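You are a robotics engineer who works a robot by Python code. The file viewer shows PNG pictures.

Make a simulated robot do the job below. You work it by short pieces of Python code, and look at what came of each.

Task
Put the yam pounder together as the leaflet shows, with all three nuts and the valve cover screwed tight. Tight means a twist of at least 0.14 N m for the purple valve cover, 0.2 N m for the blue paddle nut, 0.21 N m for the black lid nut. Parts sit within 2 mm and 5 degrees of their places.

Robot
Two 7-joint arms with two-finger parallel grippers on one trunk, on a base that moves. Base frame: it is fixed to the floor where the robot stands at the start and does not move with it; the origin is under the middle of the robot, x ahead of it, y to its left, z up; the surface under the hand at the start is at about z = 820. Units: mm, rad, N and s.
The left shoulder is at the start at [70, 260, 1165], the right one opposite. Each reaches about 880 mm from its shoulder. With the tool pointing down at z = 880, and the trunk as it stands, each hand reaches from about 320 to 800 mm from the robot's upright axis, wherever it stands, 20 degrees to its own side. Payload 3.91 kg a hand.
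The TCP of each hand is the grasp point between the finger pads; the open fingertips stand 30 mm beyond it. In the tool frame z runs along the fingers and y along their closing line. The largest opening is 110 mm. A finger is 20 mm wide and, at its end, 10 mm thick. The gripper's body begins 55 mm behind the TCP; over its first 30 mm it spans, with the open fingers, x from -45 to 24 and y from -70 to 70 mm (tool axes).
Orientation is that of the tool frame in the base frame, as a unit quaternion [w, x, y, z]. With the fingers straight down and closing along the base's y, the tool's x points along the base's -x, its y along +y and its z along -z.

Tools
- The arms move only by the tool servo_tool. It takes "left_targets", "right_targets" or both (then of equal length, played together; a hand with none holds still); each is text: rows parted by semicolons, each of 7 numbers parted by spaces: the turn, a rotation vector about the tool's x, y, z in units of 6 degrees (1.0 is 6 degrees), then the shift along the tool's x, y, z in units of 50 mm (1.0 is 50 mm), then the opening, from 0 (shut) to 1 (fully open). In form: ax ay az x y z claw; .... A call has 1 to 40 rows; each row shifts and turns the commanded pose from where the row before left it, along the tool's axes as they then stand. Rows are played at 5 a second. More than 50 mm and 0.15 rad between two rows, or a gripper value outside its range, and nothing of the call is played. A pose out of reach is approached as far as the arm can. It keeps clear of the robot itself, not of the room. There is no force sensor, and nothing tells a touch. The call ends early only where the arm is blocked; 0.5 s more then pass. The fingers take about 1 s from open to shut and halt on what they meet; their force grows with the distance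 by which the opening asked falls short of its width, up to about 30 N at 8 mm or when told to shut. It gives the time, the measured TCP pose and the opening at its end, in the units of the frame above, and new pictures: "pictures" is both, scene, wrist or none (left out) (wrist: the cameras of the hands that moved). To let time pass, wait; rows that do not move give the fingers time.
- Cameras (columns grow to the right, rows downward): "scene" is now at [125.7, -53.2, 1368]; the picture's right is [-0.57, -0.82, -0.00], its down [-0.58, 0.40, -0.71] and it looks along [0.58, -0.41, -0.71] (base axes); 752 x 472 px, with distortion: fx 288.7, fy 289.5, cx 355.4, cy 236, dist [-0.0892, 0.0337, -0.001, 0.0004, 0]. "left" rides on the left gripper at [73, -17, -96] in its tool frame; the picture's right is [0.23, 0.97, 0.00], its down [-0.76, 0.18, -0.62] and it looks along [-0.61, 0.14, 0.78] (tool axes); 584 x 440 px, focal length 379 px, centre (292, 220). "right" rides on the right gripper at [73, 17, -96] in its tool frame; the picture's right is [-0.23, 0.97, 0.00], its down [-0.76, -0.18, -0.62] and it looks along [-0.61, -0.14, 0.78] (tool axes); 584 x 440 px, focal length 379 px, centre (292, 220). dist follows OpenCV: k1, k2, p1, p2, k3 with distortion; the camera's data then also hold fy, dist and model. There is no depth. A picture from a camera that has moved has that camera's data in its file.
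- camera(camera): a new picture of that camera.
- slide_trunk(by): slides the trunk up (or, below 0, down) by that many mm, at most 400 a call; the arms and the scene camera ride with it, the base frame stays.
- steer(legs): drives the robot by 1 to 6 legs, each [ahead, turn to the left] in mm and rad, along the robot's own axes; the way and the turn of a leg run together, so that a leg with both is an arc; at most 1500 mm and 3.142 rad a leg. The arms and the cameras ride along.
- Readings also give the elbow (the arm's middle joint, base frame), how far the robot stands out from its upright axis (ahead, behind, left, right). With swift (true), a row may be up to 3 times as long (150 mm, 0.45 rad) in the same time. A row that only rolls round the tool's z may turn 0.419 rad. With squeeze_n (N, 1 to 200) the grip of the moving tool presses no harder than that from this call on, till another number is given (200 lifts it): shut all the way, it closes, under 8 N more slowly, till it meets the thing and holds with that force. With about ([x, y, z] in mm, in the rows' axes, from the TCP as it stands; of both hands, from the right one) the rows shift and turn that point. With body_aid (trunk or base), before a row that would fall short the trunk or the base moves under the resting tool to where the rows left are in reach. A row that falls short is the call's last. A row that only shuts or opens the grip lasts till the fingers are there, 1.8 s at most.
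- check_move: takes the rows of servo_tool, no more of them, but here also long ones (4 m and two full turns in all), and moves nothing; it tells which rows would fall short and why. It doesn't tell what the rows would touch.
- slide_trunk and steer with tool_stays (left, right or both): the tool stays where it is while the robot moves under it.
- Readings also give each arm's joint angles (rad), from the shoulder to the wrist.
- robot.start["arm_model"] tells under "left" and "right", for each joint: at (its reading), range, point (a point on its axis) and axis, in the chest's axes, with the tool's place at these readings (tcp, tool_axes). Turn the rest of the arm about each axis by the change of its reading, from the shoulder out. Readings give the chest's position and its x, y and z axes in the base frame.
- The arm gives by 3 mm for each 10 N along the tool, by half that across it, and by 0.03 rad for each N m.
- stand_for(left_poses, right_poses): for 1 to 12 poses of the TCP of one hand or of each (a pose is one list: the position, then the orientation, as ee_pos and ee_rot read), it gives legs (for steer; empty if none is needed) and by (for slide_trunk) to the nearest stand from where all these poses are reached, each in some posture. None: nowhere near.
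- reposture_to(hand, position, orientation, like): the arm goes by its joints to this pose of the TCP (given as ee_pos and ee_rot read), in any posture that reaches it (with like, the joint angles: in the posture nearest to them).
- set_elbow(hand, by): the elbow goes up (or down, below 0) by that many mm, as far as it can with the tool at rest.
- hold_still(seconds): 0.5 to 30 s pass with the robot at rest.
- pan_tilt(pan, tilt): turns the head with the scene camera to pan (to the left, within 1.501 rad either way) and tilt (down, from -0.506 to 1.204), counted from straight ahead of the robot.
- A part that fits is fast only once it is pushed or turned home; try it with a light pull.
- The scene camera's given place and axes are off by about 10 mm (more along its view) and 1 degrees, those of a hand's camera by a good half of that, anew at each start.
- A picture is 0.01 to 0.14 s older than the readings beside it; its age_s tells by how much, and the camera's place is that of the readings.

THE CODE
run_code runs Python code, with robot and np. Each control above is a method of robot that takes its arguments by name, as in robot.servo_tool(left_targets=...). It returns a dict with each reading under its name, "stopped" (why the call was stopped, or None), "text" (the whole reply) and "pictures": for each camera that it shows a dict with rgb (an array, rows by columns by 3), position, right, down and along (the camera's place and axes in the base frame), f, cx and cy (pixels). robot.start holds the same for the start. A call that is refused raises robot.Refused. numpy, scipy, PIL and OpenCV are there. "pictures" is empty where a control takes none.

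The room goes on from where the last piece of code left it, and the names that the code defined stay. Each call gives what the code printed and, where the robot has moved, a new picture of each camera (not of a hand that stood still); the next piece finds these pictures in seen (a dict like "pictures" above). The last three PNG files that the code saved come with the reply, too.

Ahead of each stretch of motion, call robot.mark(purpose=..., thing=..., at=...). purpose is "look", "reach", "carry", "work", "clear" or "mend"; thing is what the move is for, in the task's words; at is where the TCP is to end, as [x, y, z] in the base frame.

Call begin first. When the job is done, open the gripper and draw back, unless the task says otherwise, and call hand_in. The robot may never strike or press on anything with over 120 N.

Request:
begin()

```text
The code runs in /workdir/runs/start0.
clock: 0.0
left_ee_pos: [456.6, -18.1, 1249.0]
left_ee_rot: [-0.001, -0.001, 1.0, 0.0]
left_width: 110.1
left_joint angles: [2.71, -0.161, -2.246, 1.428, -0.771, 1.227, -3.0]
left_elbow: [242.0, 175.1, 1492.2]
right_ee_pos: [350.4, -418.6, 1185.9]
right_ee_rot: [0.0, 0.0, 1.0, 0.0]
right_width: 110.1
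right_joint angles: [0.005, 2.484, 0.264, 2.135, -1.122, 0.859, 2.471]
right_elbow: [101.2, -486.5, 1472.9]
trunk travel left (down, up): [-675.0, 265.0]
robot x, y, heading: [0.4, 0.3, -0.0]
stands out: [502.0, 284.0, 325.0, 566.0]
chest position: [0.2, 0.1, 1164.7]
chest axes: [[1.0, 0.0, -0.0001], [0.0, 1.0, 0.0002], [0.0001, -0.0002, 1.0]]
head pan, tilt: [-0.611, 0.782]
at 0 s; pictures: scene, right, left
```

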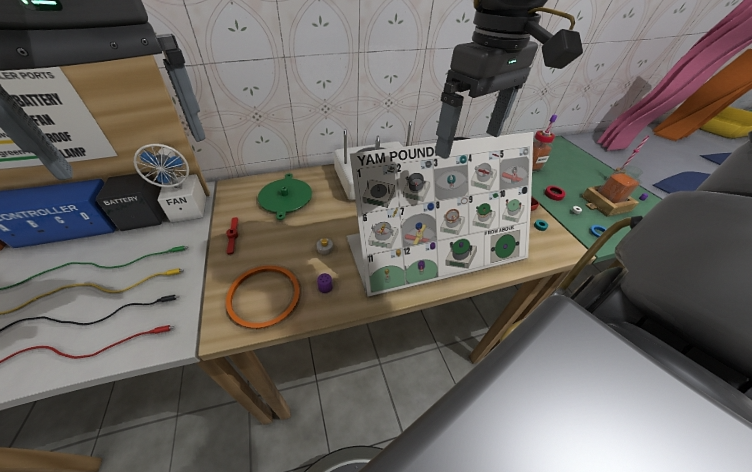

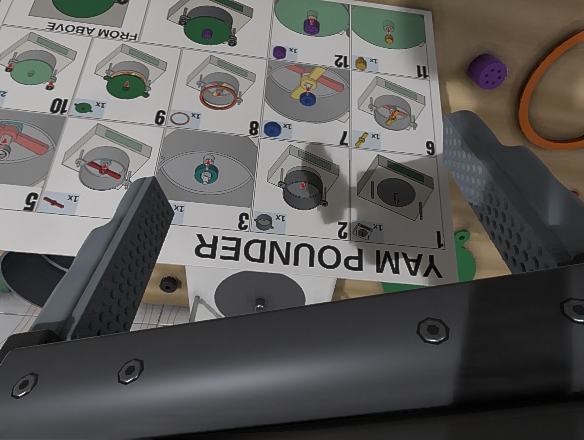

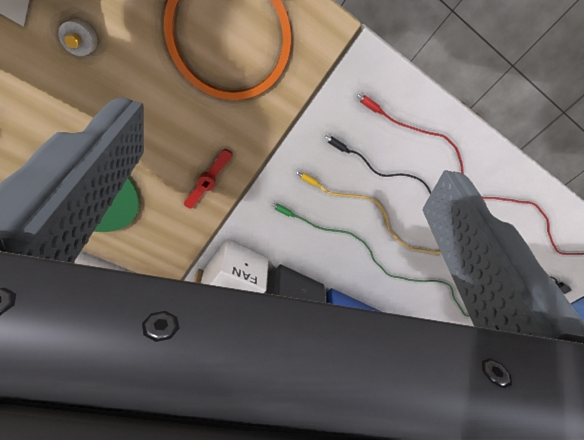

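```python
import numpy as np, cv2
from PIL import Image
print(robot.start.keys())
for k,v in robot.start['pictures'].items():
    print(k,{a:(b if a!='rgb' else b.shape) for a,b in v.items()})
print(robot.start['arm_model'])
def save(name,img): Image.fromarray(img).save(name)
def zoom(img,box,s,name,rot=False):
    x0,y0,x1,y1=box
    c=img[y0:y1,x0:x1]
    c=cv2.resize(c,None,fx=s,fy=s,interpolation=cv2.INTER_CUBIC)
    if rot: c=c[::-1,::-1].copy()
    save(name,c)
P=robot.start['pictures']
zoom(P['scene']['rgb'],(340,110,560,310),5,'a.png')
zoom(P['right']['rgb'],(0,0,584,320),2.6,'b.png',rot=True)
zoom(P['scene']['rgb'],(190,100,660,370),3,'c.png')
```

```text
dict_keys(['stopped', 'text', 'clock', 'left_ee_pos', 'left_ee_rot', 'left_width', 'left_joint angles', 'left_elbow', 'right_ee_pos', 'right_ee_rot', 'right_width', 'right_joint angles', 'right_elbow', 'trunk travel left (down, up)', 'robot x, y, heading', 'stands out', 'chest position', 'chest axes', 'head pan, tilt', 'pictures', 'arm_model'])
scene {'position': array([ 125.7,  -53.2, 1368. ]), 'right': array([-5.738e-01, -8.190e-01, -1.000e-04]), 'down': array([-0.5775,  0.4047, -0.7091]), 'along': array([ 0.5808, -0.4068, -0.7051]), 'f': 288.7, 'cx': 355.4, 'cy': 236.0, 'fy': 289.5, 'dist': array([-0.0892,  0.0337, -0.001 ,  0.0004,  0.    ]), 'model': 'radial', 'age_s': 0.082, 'rgb': (472, 752, 3)}
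right {'position': array([ 278.2, -401.8, 1281.8]), 'right': array([0.226 , 0.9742, 0.0011]), 'down': array([ 0.761 , -0.1772,  0.6241]), 'along': array([ 0.6081, -0.1402, -0.7814]), 'f': 378.6, 'cx': 292.0, 'cy': 220.0, 'age_s': 0.097, 'rgb': (440, 584, 3)}
left {'position': array([ 384. ,  -35. , 1345.7]), 'right': array([-2.278e-01,  9.737e-01, -1.000e-04]), 'down': array([0.7615, 0.1782, 0.6233]), 'along': array([ 0.6068,  0.1419, -0.7821]), 'f': 378.6, 'cx': 292.0, 'cy': 220.0, 'age_s': 0.103, 'rgb': (440, 584, 3)}
{'left': {'at': [2.71102, -0.16057, -2.24624, 1.42698, -0.77144, 1.22697, -2.9997], 'range': [[-1.15192, 2.96706], [-0.40143, 2.56563], [-2.56563, 2.56563], [0.03491, 2.51327], [-1.46608, 1.46608], [-2.00713, 2.00713], [-3.00197, 3.00197]], 'point': [[69.9, 188.0, 0.0], [69.9, 260.4, 0.0], [116.6, 242.3, 101.9], [241.8, 176.1, 327.9], [384.4, -7.7, 301.0], [456.6, -17.9, 274.9], [456.6, -17.9, 219.9]], 'axis': [[0.0, -1.0, 0.0002], [-0.9088, 0.0001, 0.4173], [-0.4119, 0.1597, -0.8971], [0.7509, 0.6172, -0.2349], [-0.3337, 0.0476, -0.9415], [0.141, 0.99, 0.0001], [0.0, -0.0001, 1.0]], 'slides': [False, False, False, False, False, False, False], 'tcp': [456.6, -17.9, 84.9], 'tool_axes': [[-1.0, -0.0004, 0.0], [-0.0004, 1.0, 0.0001], [0.0, 0.0001, -1.0]]}, 'right': {'at': [0.00559, 2.4836, 0.2632, 2.13489, -1.12137, 0.85818, 2.47069], 'range': [[-1.15192, 2.96706], [-0.40143, 2.56563], [-2.56563, 2.56563], [0.03491, 2.51327], [-1.46608, 1.46608], [-2.00713, 2.00713], [-3.00197, 3.00197]], 'point': [[69.9, -187.5, 0.1], [69.9, -259.9, 0.1], [69.3, -329.3, 90.0], [98.1, -484.9, 304.7], [303.7, -381.2, 262.2], [349.6, -417.7, 211.6], [349.6, -417.7, 156.6]], 'axis': [[0.0, -1.0, 0.0002], [-1.0, 0.0, -0.0058], [-0.0046, -0.6114, 0.7913], [-0.2636, 0.7641, 0.5888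], [0.5119, -0.4065, 0.7568], [0.6219, 0.7831, 0.0], [0.0001, -0.0001, -1.0]], 'slides': [False, False, False, False, False, False, False], 'tcp': [349.6, -417.7, 21.6], 'tool_axes': [[-1.0, 0.0003, -0.0001], [0.0003, 1.0, -0.0001], [0.0001, -0.0001, -1.0]]}}
at 0 s; pictures: a.png, b.png, c.png
```

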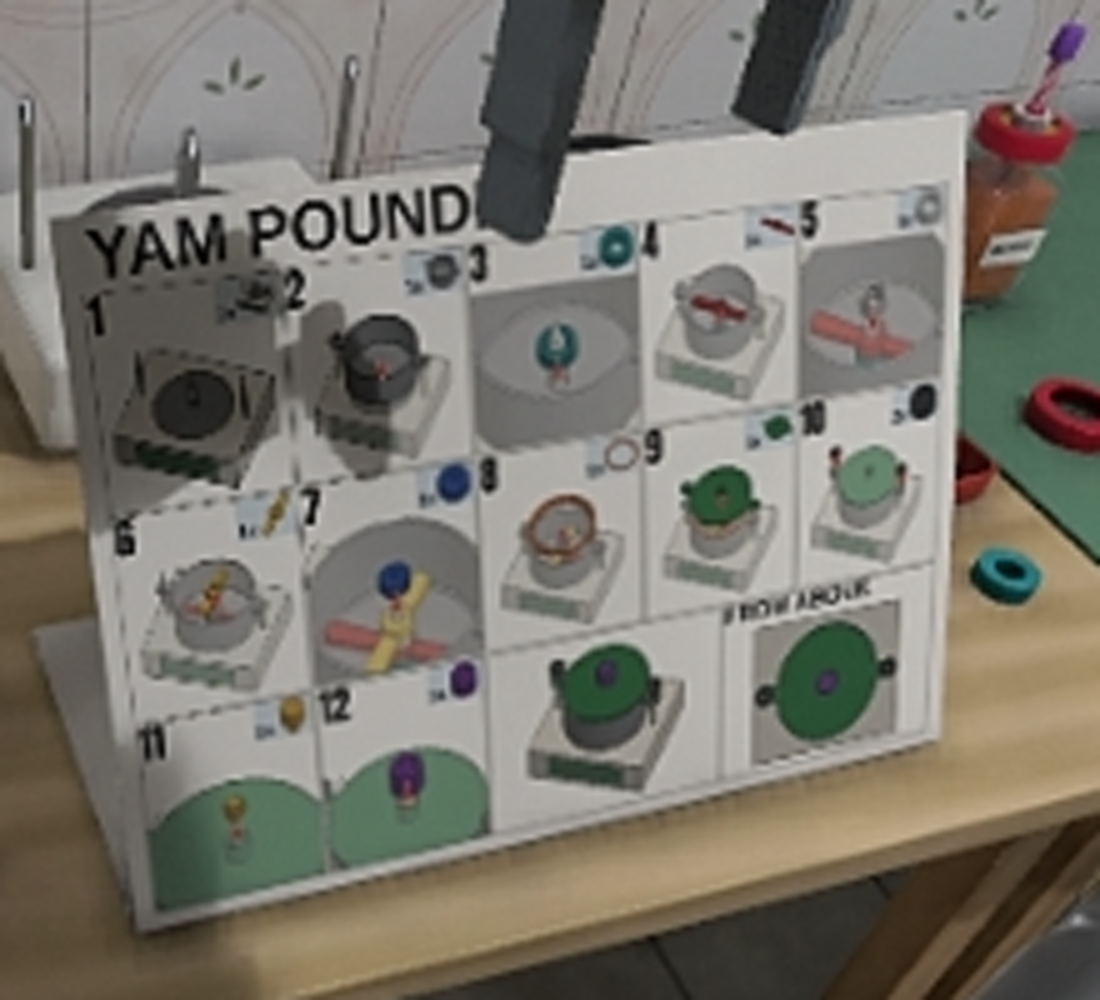

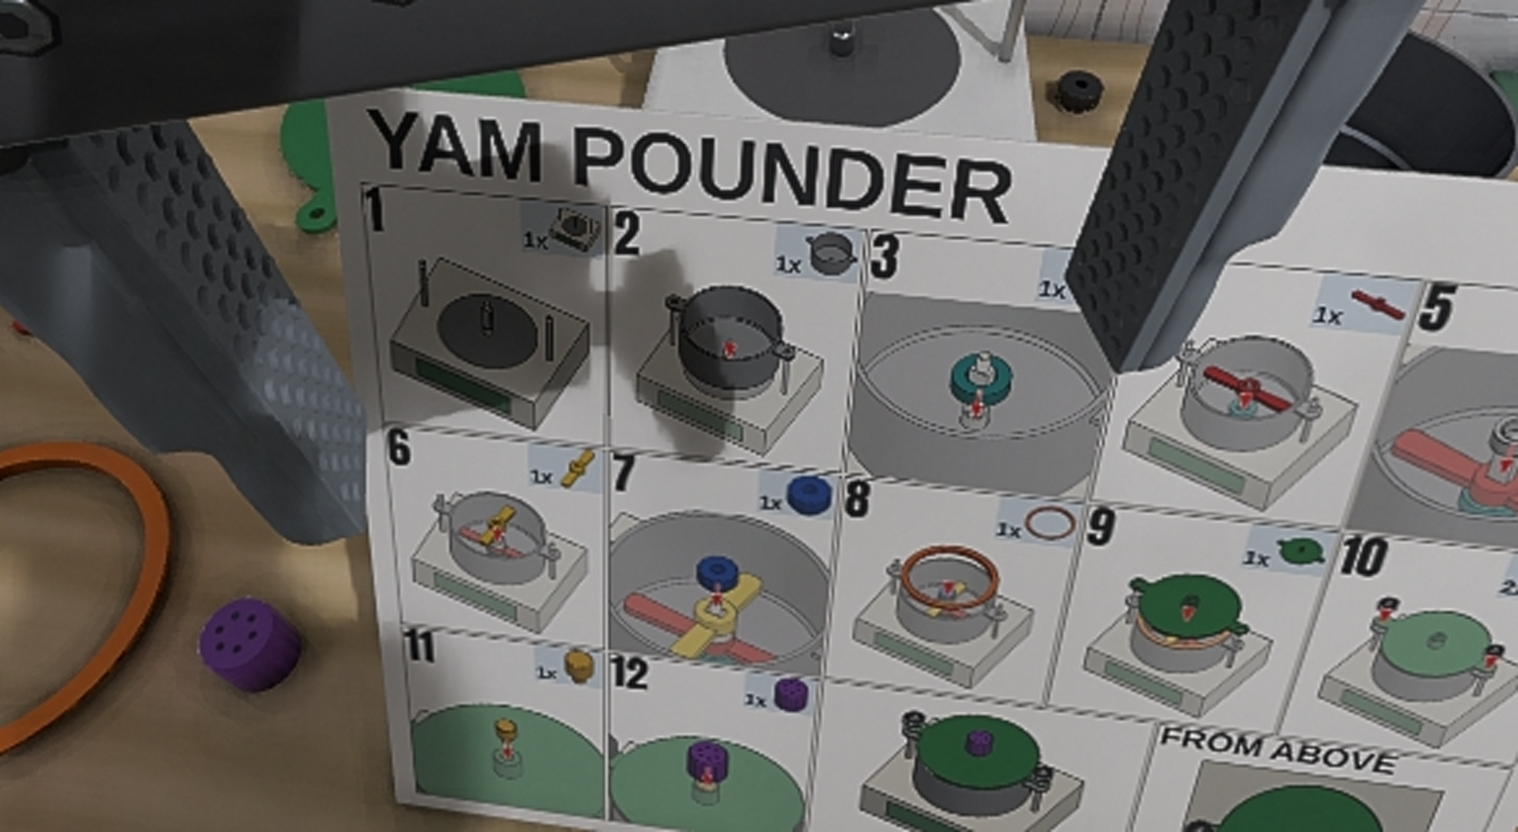

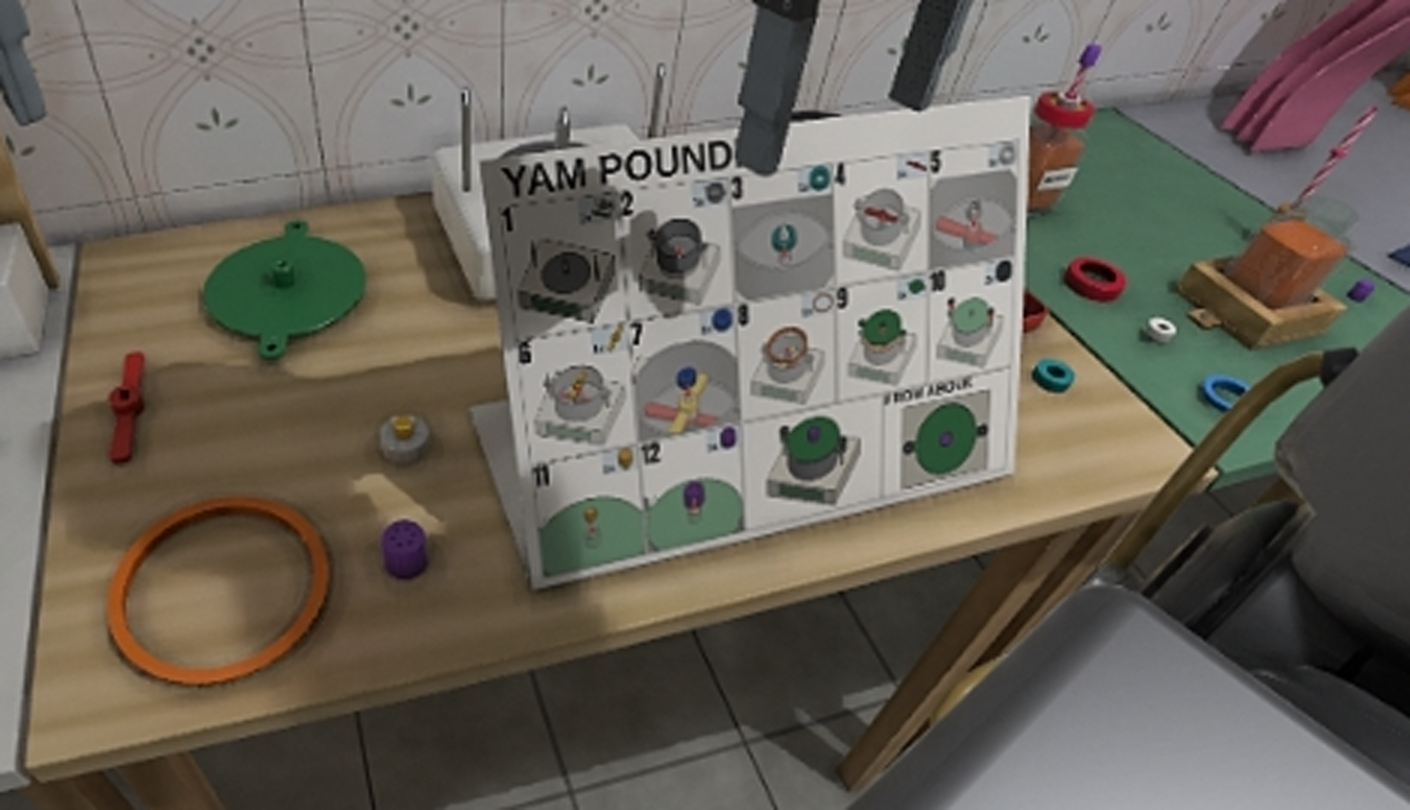

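```python
from scipy.spatial.transform import Rotation as Rot
def ray(c,u,v):
    if 'dist' in c and c.get('dist') is not None:
        K=np.array([[c['f'],0,c['cx']],[0,c.get('fy',c['f']),c['cy']],[0,0,1.]])
        p=cv2.undistortPointsIter(np.array([[[u,v]]],float),K,np.array(c['dist'],float),None,None,(cv2.TERM_CRITERIA_COUNT|cv2.TERM_CRITERIA_EPS,50,1e-9))[0,0]
    else:
        p=((u-c['cx'])/c['f'],(v-c['cy'])/c['f'])
    d=np.array(c['along'])+p[0]*np.array(c['right'])+p[1]*np.array(c['down'])
    return np.array(c['position'],float),d/np.linalg.norm(d)
def bp(c,u,v,z):
    o,d=ray(c,u,v); return o+d*(z-o[2])/d[2]
def proj(c,X):
    X=np.atleast_2d(X)-np.array(c['position'])
    x=X@np.array(c['right']);y=X@np.array(c['down']);z=X@np.array(c['along'])
    x=x/z;y=y/z
    if 'dist' in c and c.get('dist') is not None:
        k1,k2,p1,p2,k3=c['dist'];r2=x*x+y*y
        f=1+k1*r2+k2*r2**2+k3*r2**3
        x,y=x*f+2*p1*x*y+p2*(r2+2*x*x),y*f+p1*(r2+2*y*y)+2*p2*x*y
    return np.stack([c['cx']+c['f']*x,c['cy']+c.get('fy',c['f'])*y],1)
def tri(obs):
    A=np.zeros((3,3));b=np.zeros(3);rs=[]
    for c,u,v in obs:
        o,d=ray(c,u,v);M=np.eye(3)-np.outer(d,d);A+=M;b+=M@o;rs.append((o,M))
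    X=np.linalg.solve(A,b)
    return X,[round(float(np.linalg.norm(M@(X-o))),1) for o,M in rs]
np.set_printoptions(precision=1,suppress=True)
S=P['scene']
for n,(u,v) in dict(tFL=(199,357),tBL=(216,181),tFR=(595,257),lid=(285,195),red=(232,234),ring=(263,296),purple=(325,285),weight=(325,246),leafL=(368,296),leafR=(528,258),leafBack=(347,236),teal=(541,225),baseFL=(350,199),white=(576,210)).items():
    print(n,bp(S,u,v,820))
print(tri([(S,324.6,278),(P['right'],491,73)]))
print(tri([(S,324.4,242),(P['left'],73,41)]))
print(tri([(S,232,233),(P['left'],207,182)]))
print('leaf top left',tri([(S,350.3,153.5),(P['right'],458,285)]))
print('leaf bot left',tri([(S,368,296),(P['right'],431,11)]))
print('shaft top',tri([(S,378,137),(P['right'],260,308)]))
```

```text
tFL [478.7  71.5 820. ]
tBL [1068.6 -131.1  820. ]
tFR [ 151.9 -838.9  820. ]
lid [ 855.2 -292.1  820. ]
red [778.4 -95.3 820. ]
ring [539.9 -89.2 820. ]
purple [ 486.3 -220.1  820. ]
weight [ 592.4 -283.4  820. ]
leafL [ 405.5 -283.5  820. ]
leafR [ 256.9 -686.3  820. ]
leafBack [ 590.1 -350.8  820. ]
teal [ 305.3 -834.7  820. ]
baseFL [ 719.3 -448.6  820. ]
white [ 277.2 -994.6  820. ]
(array([ 463.9, -217. ,  863.1]), [9.0, 9.0])
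(array([ 547.2, -256.7,  884.4]), [4.6, 4.6])
(array([698.6, -88.6, 889.4]), [2.5, 2.5])
leaf top left (array([ 526.2, -326.4, 1092.7]), [8.1, 8.1])
leaf bot left (array([ 389.5, -276. ,  840.7]), [5.3, 5.3])
shaft top (array([ 652.9, -516. , 1006.1]), [28.7, 28.7])
at 0 s; pictures: none, as the robot has not moved
```

```python
LOG=[]  # all pictures with poses
def rec(r,tag):
    for k,c in r['pictures'].items():
        d=dict(c); d['cam']=k; d['tag']=tag
        for h in('left','right'):
            d[h+'_pos']=np.array(r[h+'_ee_pos'],float); d[h+'_rot']=np.array(r[h+'_ee_rot'],float); d[h+'_w']=r[h+'_width']
        LOG.append(d)
    return r
rec(robot.start,'start')
robot.mark(purpose='look',thing='parts behind the leaflet',at=[350,-419,1426])
r=robot.slide_trunk(by=240)
print(r['text'])
pics={}
for k in('scene','left','right'):
    q=robot.camera(camera=k); print(q.keys()); pics[k]=q['pictures'][k]
    q2=dict(r); q2['pictures']=q['pictures']; rec(q2,'high')
print(q['text'])
zoom(pics['scene']['rgb'],(190,170,620,400),3.5,'a.png')
```

```text
clock: 3.5
left_ee_pos: [458.2, -18.7, 1487.6]
left_ee_rot: [-0.001, -0.002, 1.0, 0.0]
left_width: 110.1
left_joint angles: [2.709, -0.161, -2.243, 1.426, -0.78, 1.225, -3.004]
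left_elbow: [242.5, 175.3, 1732.6]
right_ee_pos: [350.8, -419.3, 1425.1]
right_ee_rot: [-0.001, 0.0, 1.0, 0.0]
right_width: 110.1
right_joint angles: [0.005, 2.484, 0.262, 2.135, -1.122, 0.857, 2.47]
right_elbow: [100.7, -485.8, 1706.6]
trunk travel left (down, up): [-915.0, 25.0]
robot x, y, heading: [0.4, 0.3, -0.0]
stands out: [503.0, 284.0, 325.0, 567.0]
chest position: [1.1, -1.3, 1403.4]
chest axes: [[1.0, 0.0, -0.0005], [0.0, 1.0, 0.0004], [0.0005, -0.0004, 1.0]]
head pan, tilt: [-0.611, 0.782]
dict_keys(['stopped', 'text', 'taken', 'pictures'])
dict_keys(['stopped', 'text', 'taken', 'pictures'])
dict_keys(['stopped', 'text', 'taken', 'pictures'])
taken
at 4 s; pictures: scene, right, left, a.png
```

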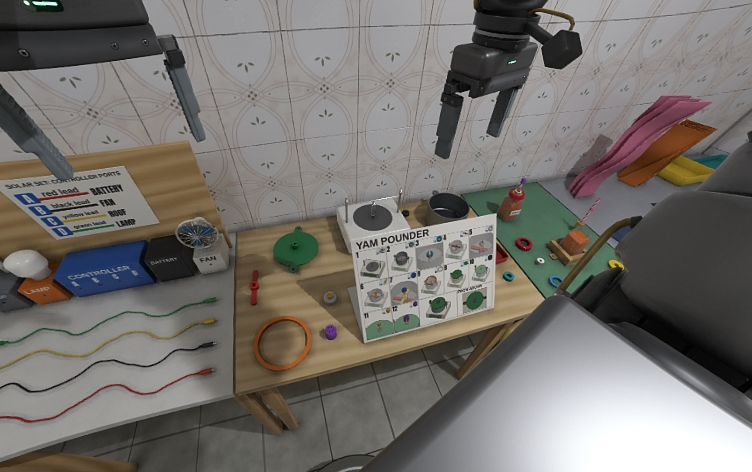

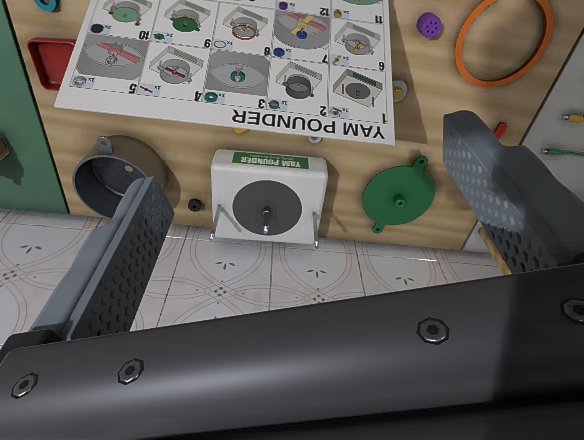

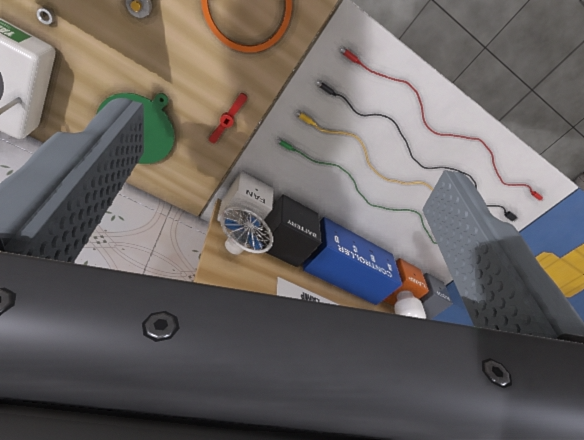

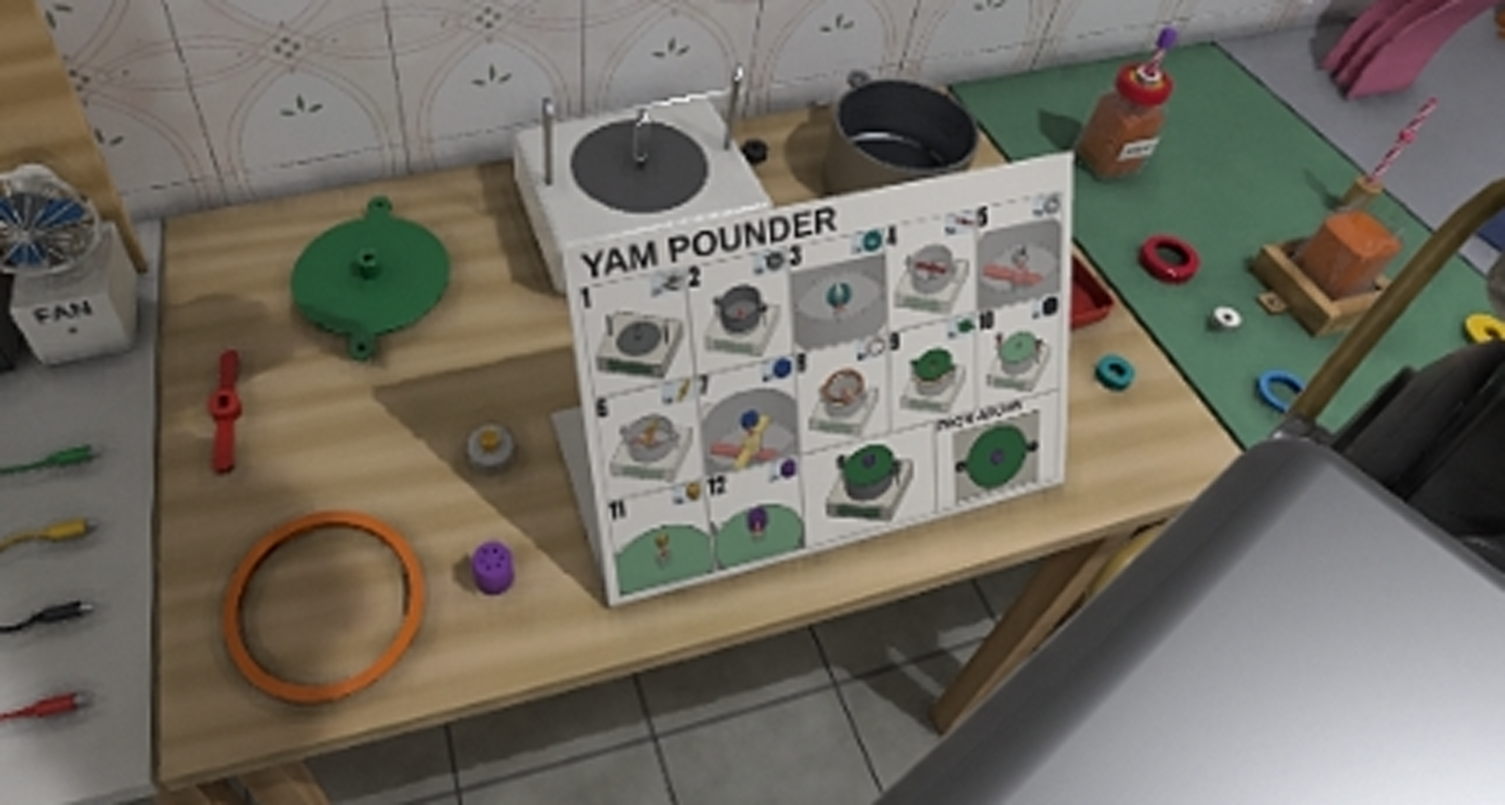

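```python
S2=pics['scene'];R2=pics['right'];L2=pics['left']
zoom(R2['rgb'],(0,0,300,260),5,'a.png',rot=True)
zoom(R2['rgb'],(280,0,584,260),5,'b.png',rot=True)
zoom(L2['rgb'],(0,0,300,220),4,'c.png',rot=True)
for n,obs in dict(
 tFL=[(S,199,357),(S2,235.3,394)],
 tBL=[(S,216,181),(S2,236.6,233)],
 purple=[(S,324.6,278),(S2,330.5,328.5),(P['right'],491,73),(R2,431,27)],
 red=[(S,232,233),(S2,254.3,284.5),(P['left'],207,182),(L2,226,121)],
 lidear=[(S,281,215.5),(S2,293.3,269),(R2,421,162),(L2,162,100),(P['right'],462,237)],
 shaft=[(S,378,137),(S2,373.5,202),(R2,266,230)],
 teal=[(S,541,224),(S2,508.5,275.5),(R2,45,3)],
 leafTL=[(S,350.3,153.5),(S2,351.3,239),(P['right'],458,285),(R2,395,144)],
 leafTR=[(S,533.5,132),(S2,496.5,214),(R2,54,107)],
 ).items(): print(n,tri(obs))
```

```text
tFL (array([490. ,  75.5, 802.4]), [0.0, 0.0])
tBL (array([1035.2, -128.7,  839.4]), [0.4, 0.4])
purple (array([ 465.8, -216.5,  865.5]), [6.2, 11.9, 11.7, 6.4])
red (array([717.8, -91.8, 877.5]), [2.8, 11.7, 10.1, 0.9])
lidear (array([ 723.4, -229. ,  847.8]), [9.7, 15.0, 8.2, 7.0, 12.0])
shaft (array([ 710.2, -543.6,  999.9]), [3.3, 10.2, 12.8])
teal (array([ 296.4, -792.9,  855.7]), [3.0, 5.2, 4.8])
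leafTL (array([ 527.7, -327. , 1096.1]), [4.8, 13.0, 11.6, 6.2])
leafTR (array([ 382.8, -701.3, 1106.1]), [2.1, 4.3, 2.6])
at 4 s; pictures: a.png, b.png, c.png
```

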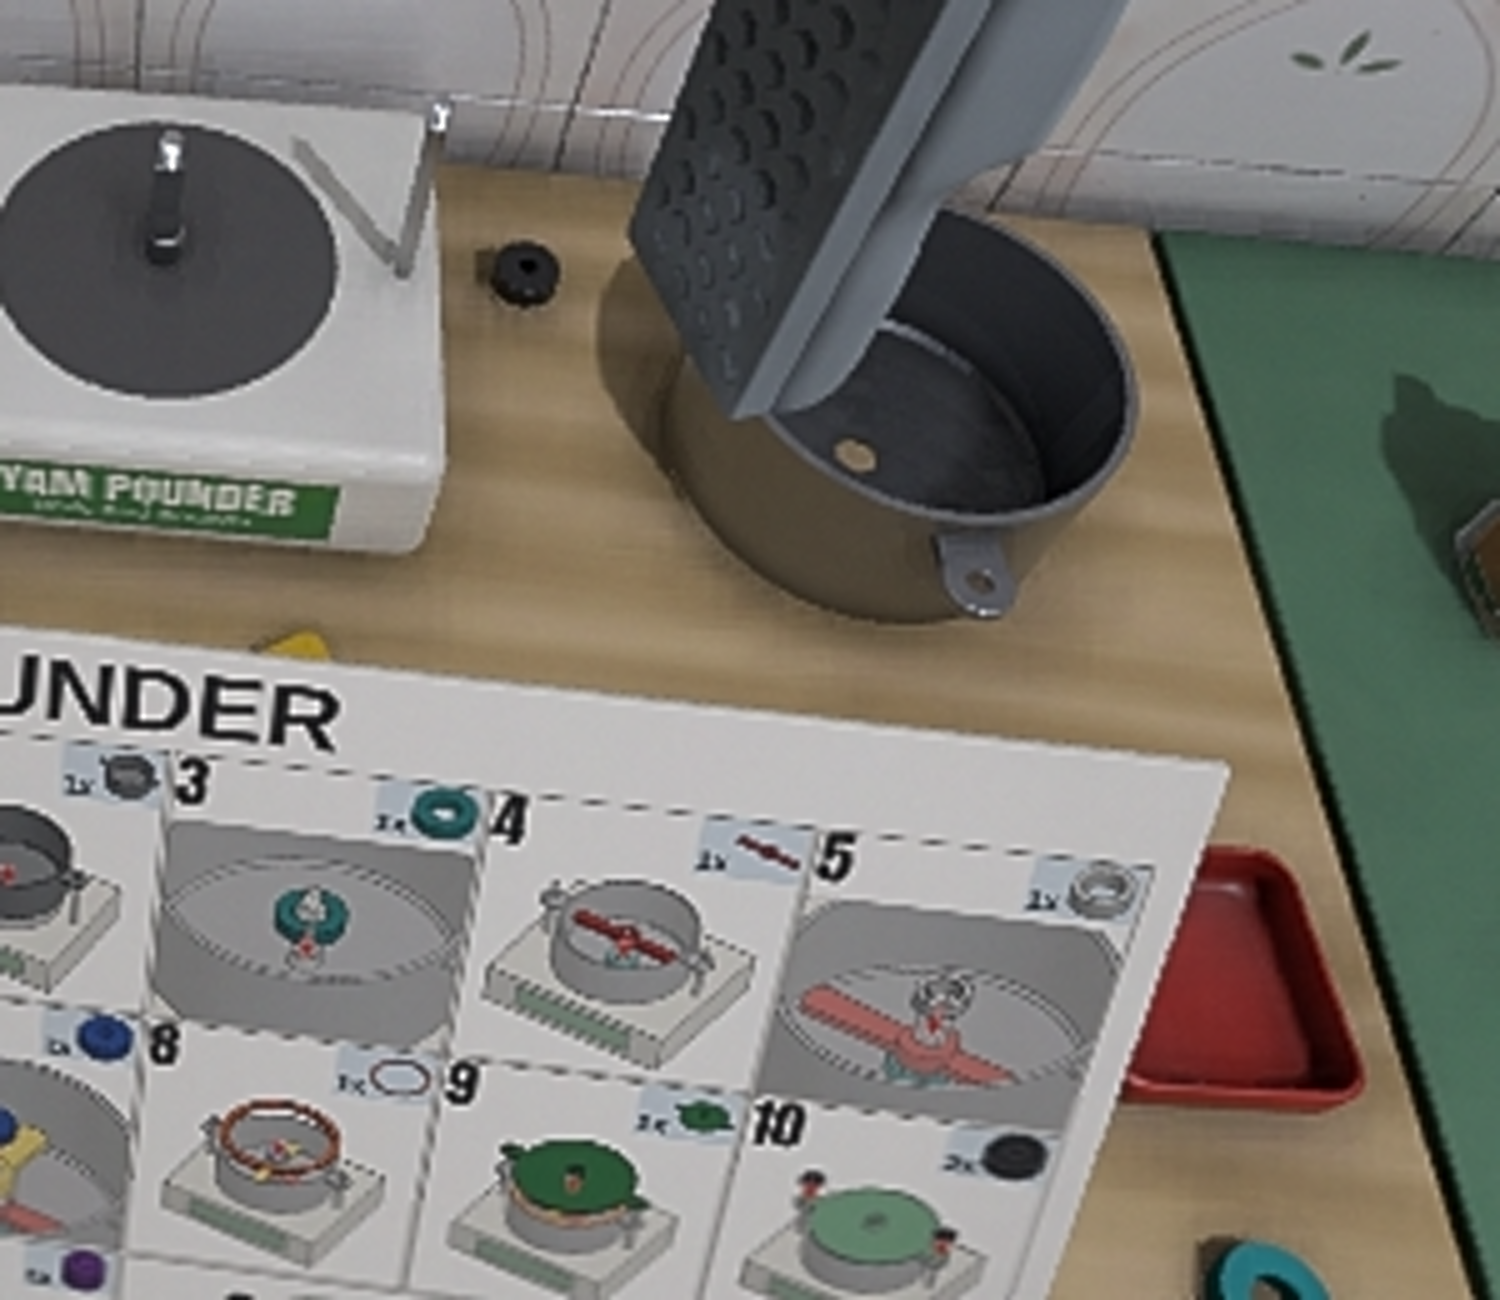

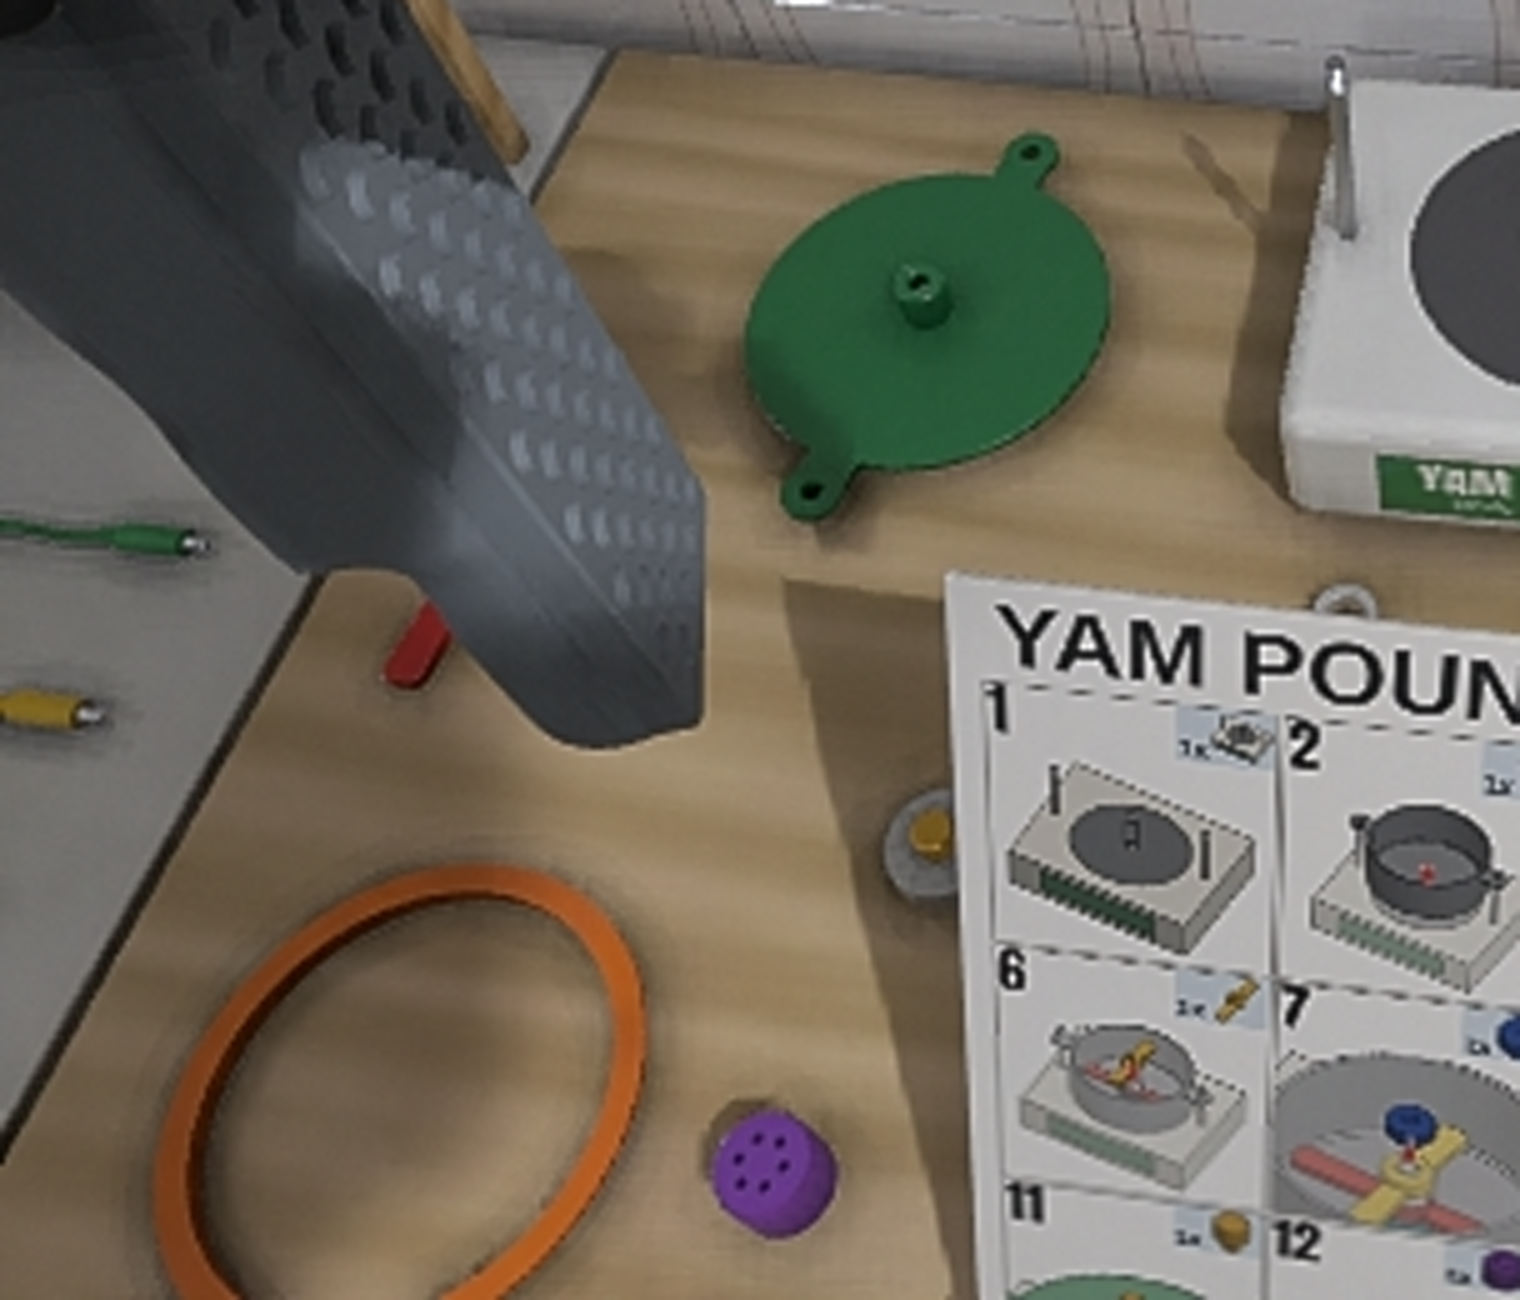

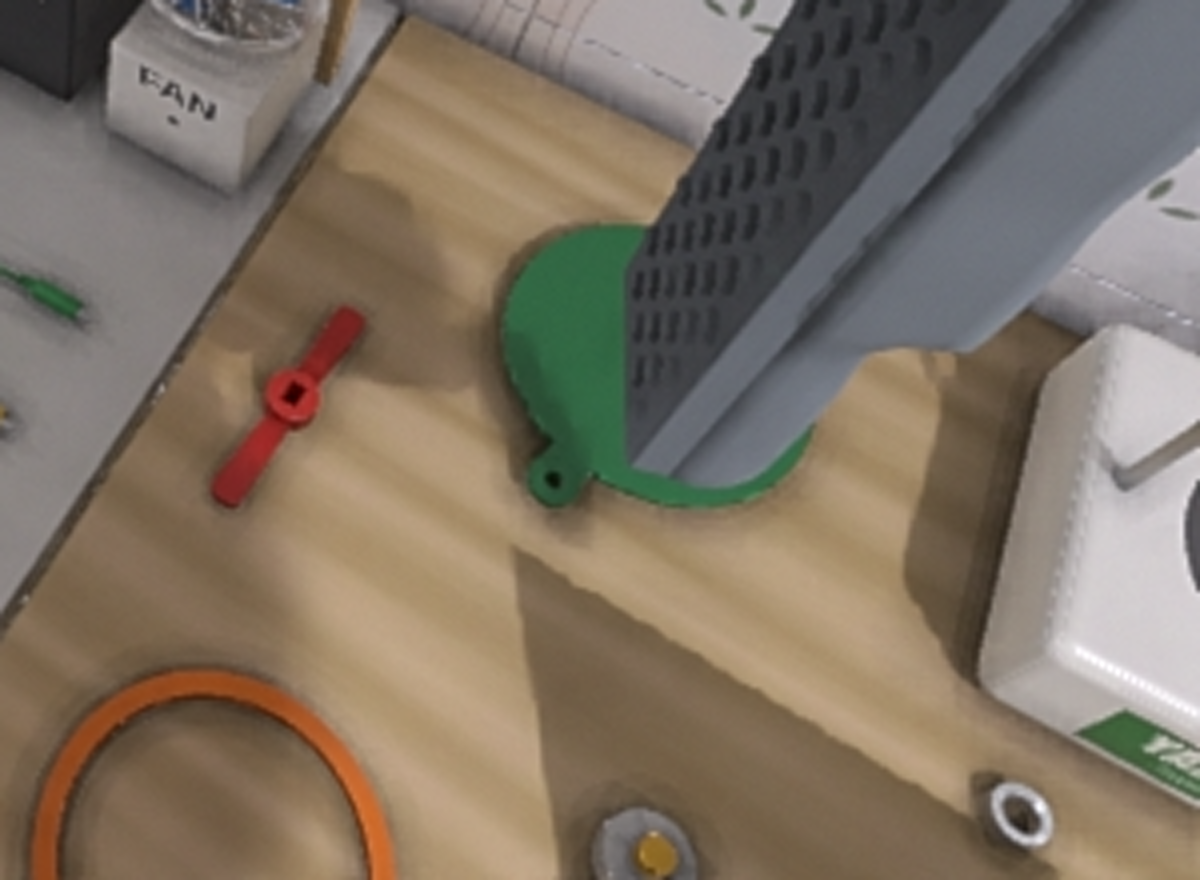

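```python
robot.mark(purpose='look',thing='floor and table front',at=[351,-419,1425])
r=rec(robot.pan_tilt(pan=0.0,tilt=1.1),'floor')
print(r['text'])
S3=r['pictures']['scene']
zoom(S3['rgb'],(0,0,752,472),2,'a.png')
print({a:b for a,b in S3.items() if a!='rgb'})
```

```text
clock: 4.9
left_ee_pos: [456.7, -19.1, 1489.4]
left_ee_rot: [-0.001, -0.001, 1.0, 0.0]
left_width: 110.1
left_joint angles: [2.709, -0.161, -2.243, 1.426, -0.778, 1.227, -3.004]
left_elbow: [243.1, 177.4, 1732.1]
right_ee_pos: [350.3, -419.2, 1425.6]
right_ee_rot: [0.0, 0.0, 1.0, 0.0]
right_width: 110.1
right_joint angles: [0.005, 2.484, 0.262, 2.135, -1.122, 0.859, 2.47]
right_elbow: [98.2, -484.3, 1711.0]
trunk travel left (down, up): [-915.0, 25.0]
robot x, y, heading: [0.4, 0.3, -0.0]
stands out: [502.0, 284.0, 325.0, 566.0]
chest position: [0.6, -1.1, 1403.5]
chest axes: [[1.0, 0.0, -0.0002], [0.0, 1.0, 0.0003], [0.0002, -0.0003, 1.0]]
head pan, tilt: [0.002, 1.098]
{'position': array([ 120.4,   -0.4, 1581.7]), 'right': array([ 0., -1., -0.]), 'down': array([-0.9, -0. , -0.5]), 'along': array([ 0.5,  0. , -0.9]), 'f': 288.7, 'cx': 355.4, 'cy': 236.0, 'fy': 289.5, 'dist': array([-0.1,  0. , -0. ,  0. ,  0. ]), 'model': 'radial', 'age_s': 0.079}
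at 5 s; pictures: scene, a.png
```

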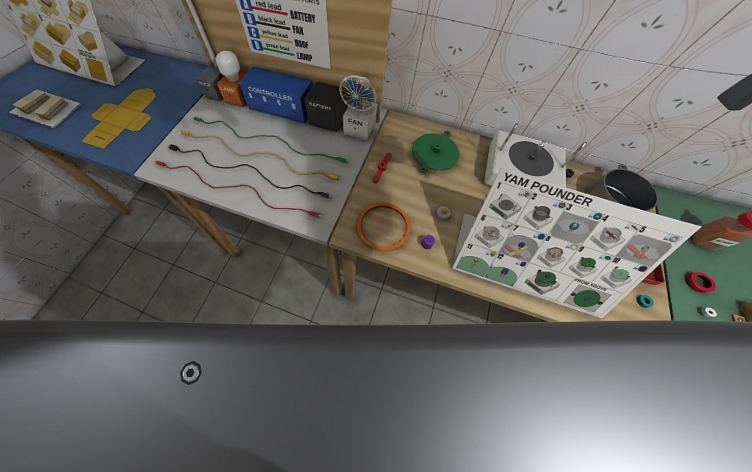

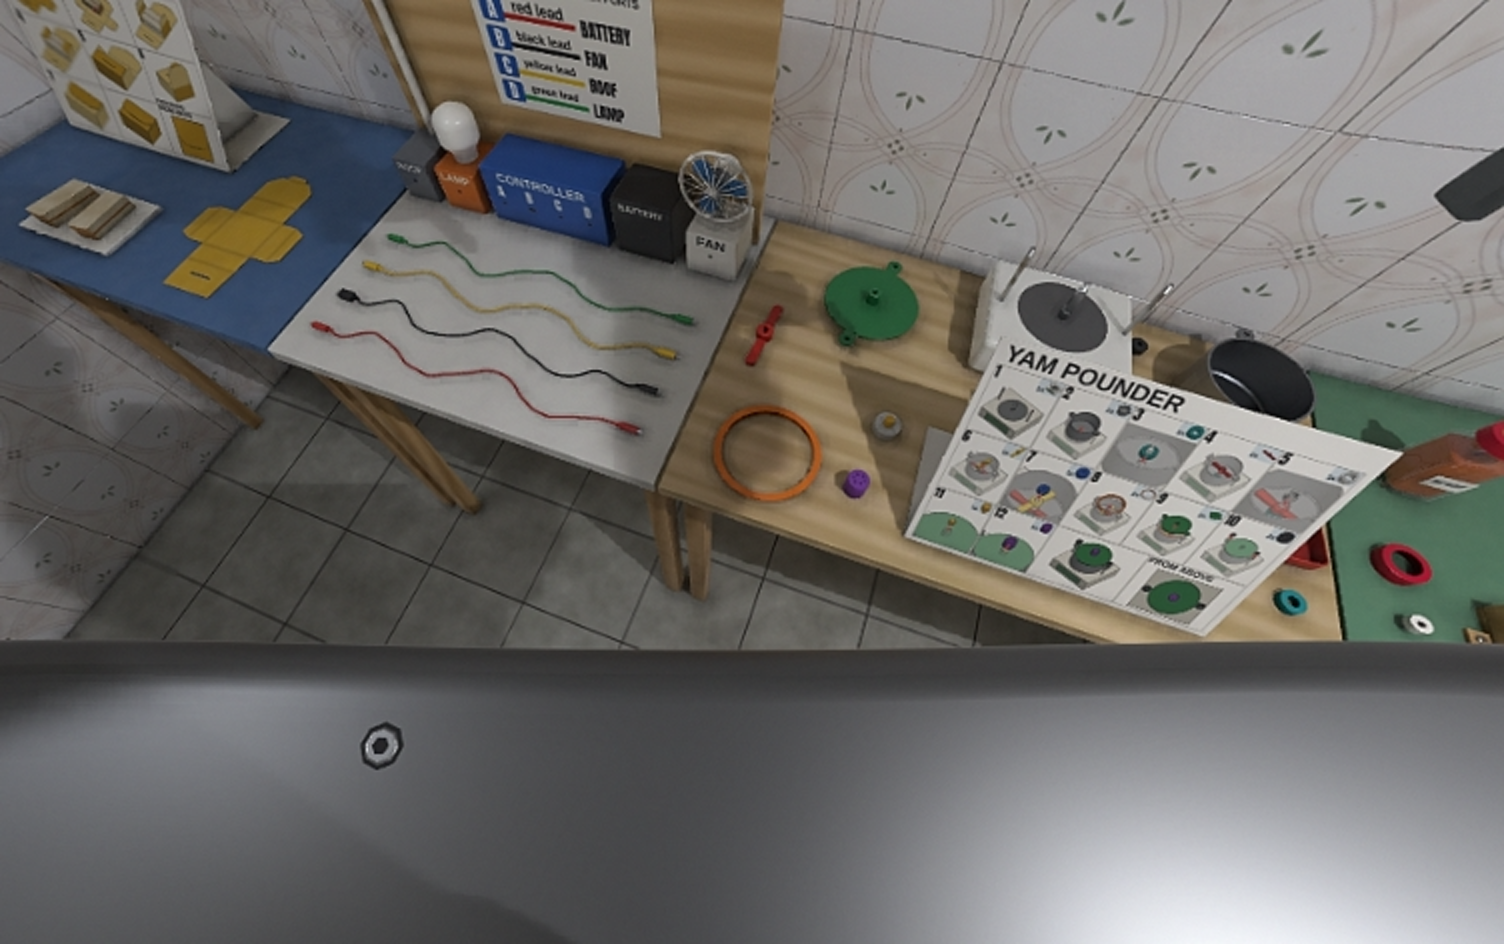

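```python
from scipy.optimize import least_squares
from scipy.sparse import lil_matrix
np.set_printoptions(precision=2,suppress=True,linewidth=150)
for i,c in enumerate(LOG): print(i,c['cam'],c['tag'],c['position'])
CAL={k:np.zeros(6) for k in('scene','left','right')}   # rotvec (rad), shift (mm) in the camera's own axes
def Rc(c):
    M=np.array([c['right'],c['down'],c['along']],float).T
    U,_,Vt=np.linalg.svd(M); return U@Vt
def fix(c,cal=None,extra=None):
    p=CAL[c['cam']] if cal is None else cal
    R=Rc(c); t=np.array(c['position'],float)+R@p[3:6]; R=R@Rot.from_rotvec(p[:3]).as_matrix()
    if extra is not None:
        t=t+extra[3:]; R=Rot.from_rotvec(extra[:3]).as_matrix()@R
    d=dict(c); d['position']=t; d['right'],d['down'],d['along']=R.T
    return d
sift=cv2.SIFT_create(contrastThreshold=0.02)
FE={}
def feats(i):
    if i not in FE:
        g=cv2.cvtColor(LOG[i]['rgb'],cv2.COLOR_RGB2GRAY); g=cv2.resize(g,None,fx=2,fy=2,interpolation=cv2.INTER_CUBIC)
        k,d=sift.detectAndCompute(g,None)
        FE[i]=((np.array([p.pt for p in k])+0.5-0.25)/2-0.5,d)
    return FE[i]
def match(i,j,tol=25,zr=(780,1400)):
    (a,da),(b,db)=feats(i),feats(j)
    m=cv2.BFMatcher().knnMatch(da,db,k=2); out=[]
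    ci,cj=fix(LOG[i]),fix(LOG[j])
    for x,y in m:
        if x.distance<0.75*y.distance:
            p,q=a[x.queryIdx],b[x.trainIdx]
            if LOG[i]['cam']==LOG[j]['cam'] and np.linalg.norm(p-q)<2: continue
            X,e=tri([(ci,*p),(cj,*q)])
            if max(e)<tol and zr[0]<X[2]<zr[1] and np.linalg.norm(X-ci['position'])>150 and (X-ci['position'])@ci['along']>0: out.append((p,q,X))
    return out
import itertools
MM={}
for i,j in itertools.combinations(range(len(LOG)),2):
    MM[i,j]=match(i,j); print(i,j,len(MM[i,j]),end=' | ')
print()
for z in(150,250,350): print(bp(S,340,455,z),bp(S,310,468,z),bp(S,370,455,z))
```

```text
0 scene start [ 125.7  -53.2 1368. ]
1 right start [ 278.2 -401.8 1281.8]
2 left start [ 384.   -35.  1345.7]
3 scene high [ 126.3  -53.6 1607.4]
4 left high [ 384.9  -37.4 1584.1]
5 right high [ 279.2 -401.4 1520.7]
6 scene floor [ 120.4   -0.4 1581.7]
0 1 138 | 0 2 63 | 0 3 373 | 0 4 54 | 0 5 93 | 0 6 279 | 1 2 1 | 1 3 69 | 1 4 1 | 1 5 229 | 1 6 72 | 2 3 8 | 2 4 29 | 2 5 2 | 2 6 8 | 3 4 109 | 3 5 119 | 3 6 368 | 4 5 3 | 4 6 113 | 5 6 93 | 
[275.09 -91.84 150.  ] [301.97  12.59 150.  ] [ 215.16 -177.5   150.  ]
[262.82 -88.67 250.  ] [287.49   7.19 250.  ] [ 207.81 -167.3   250.  ]
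[250.56 -85.49 350.  ] [273.02   1.79 350.  ] [ 200.47 -157.09  350.  ]
at 5 s; pictures: none, as the robot has not moved
```

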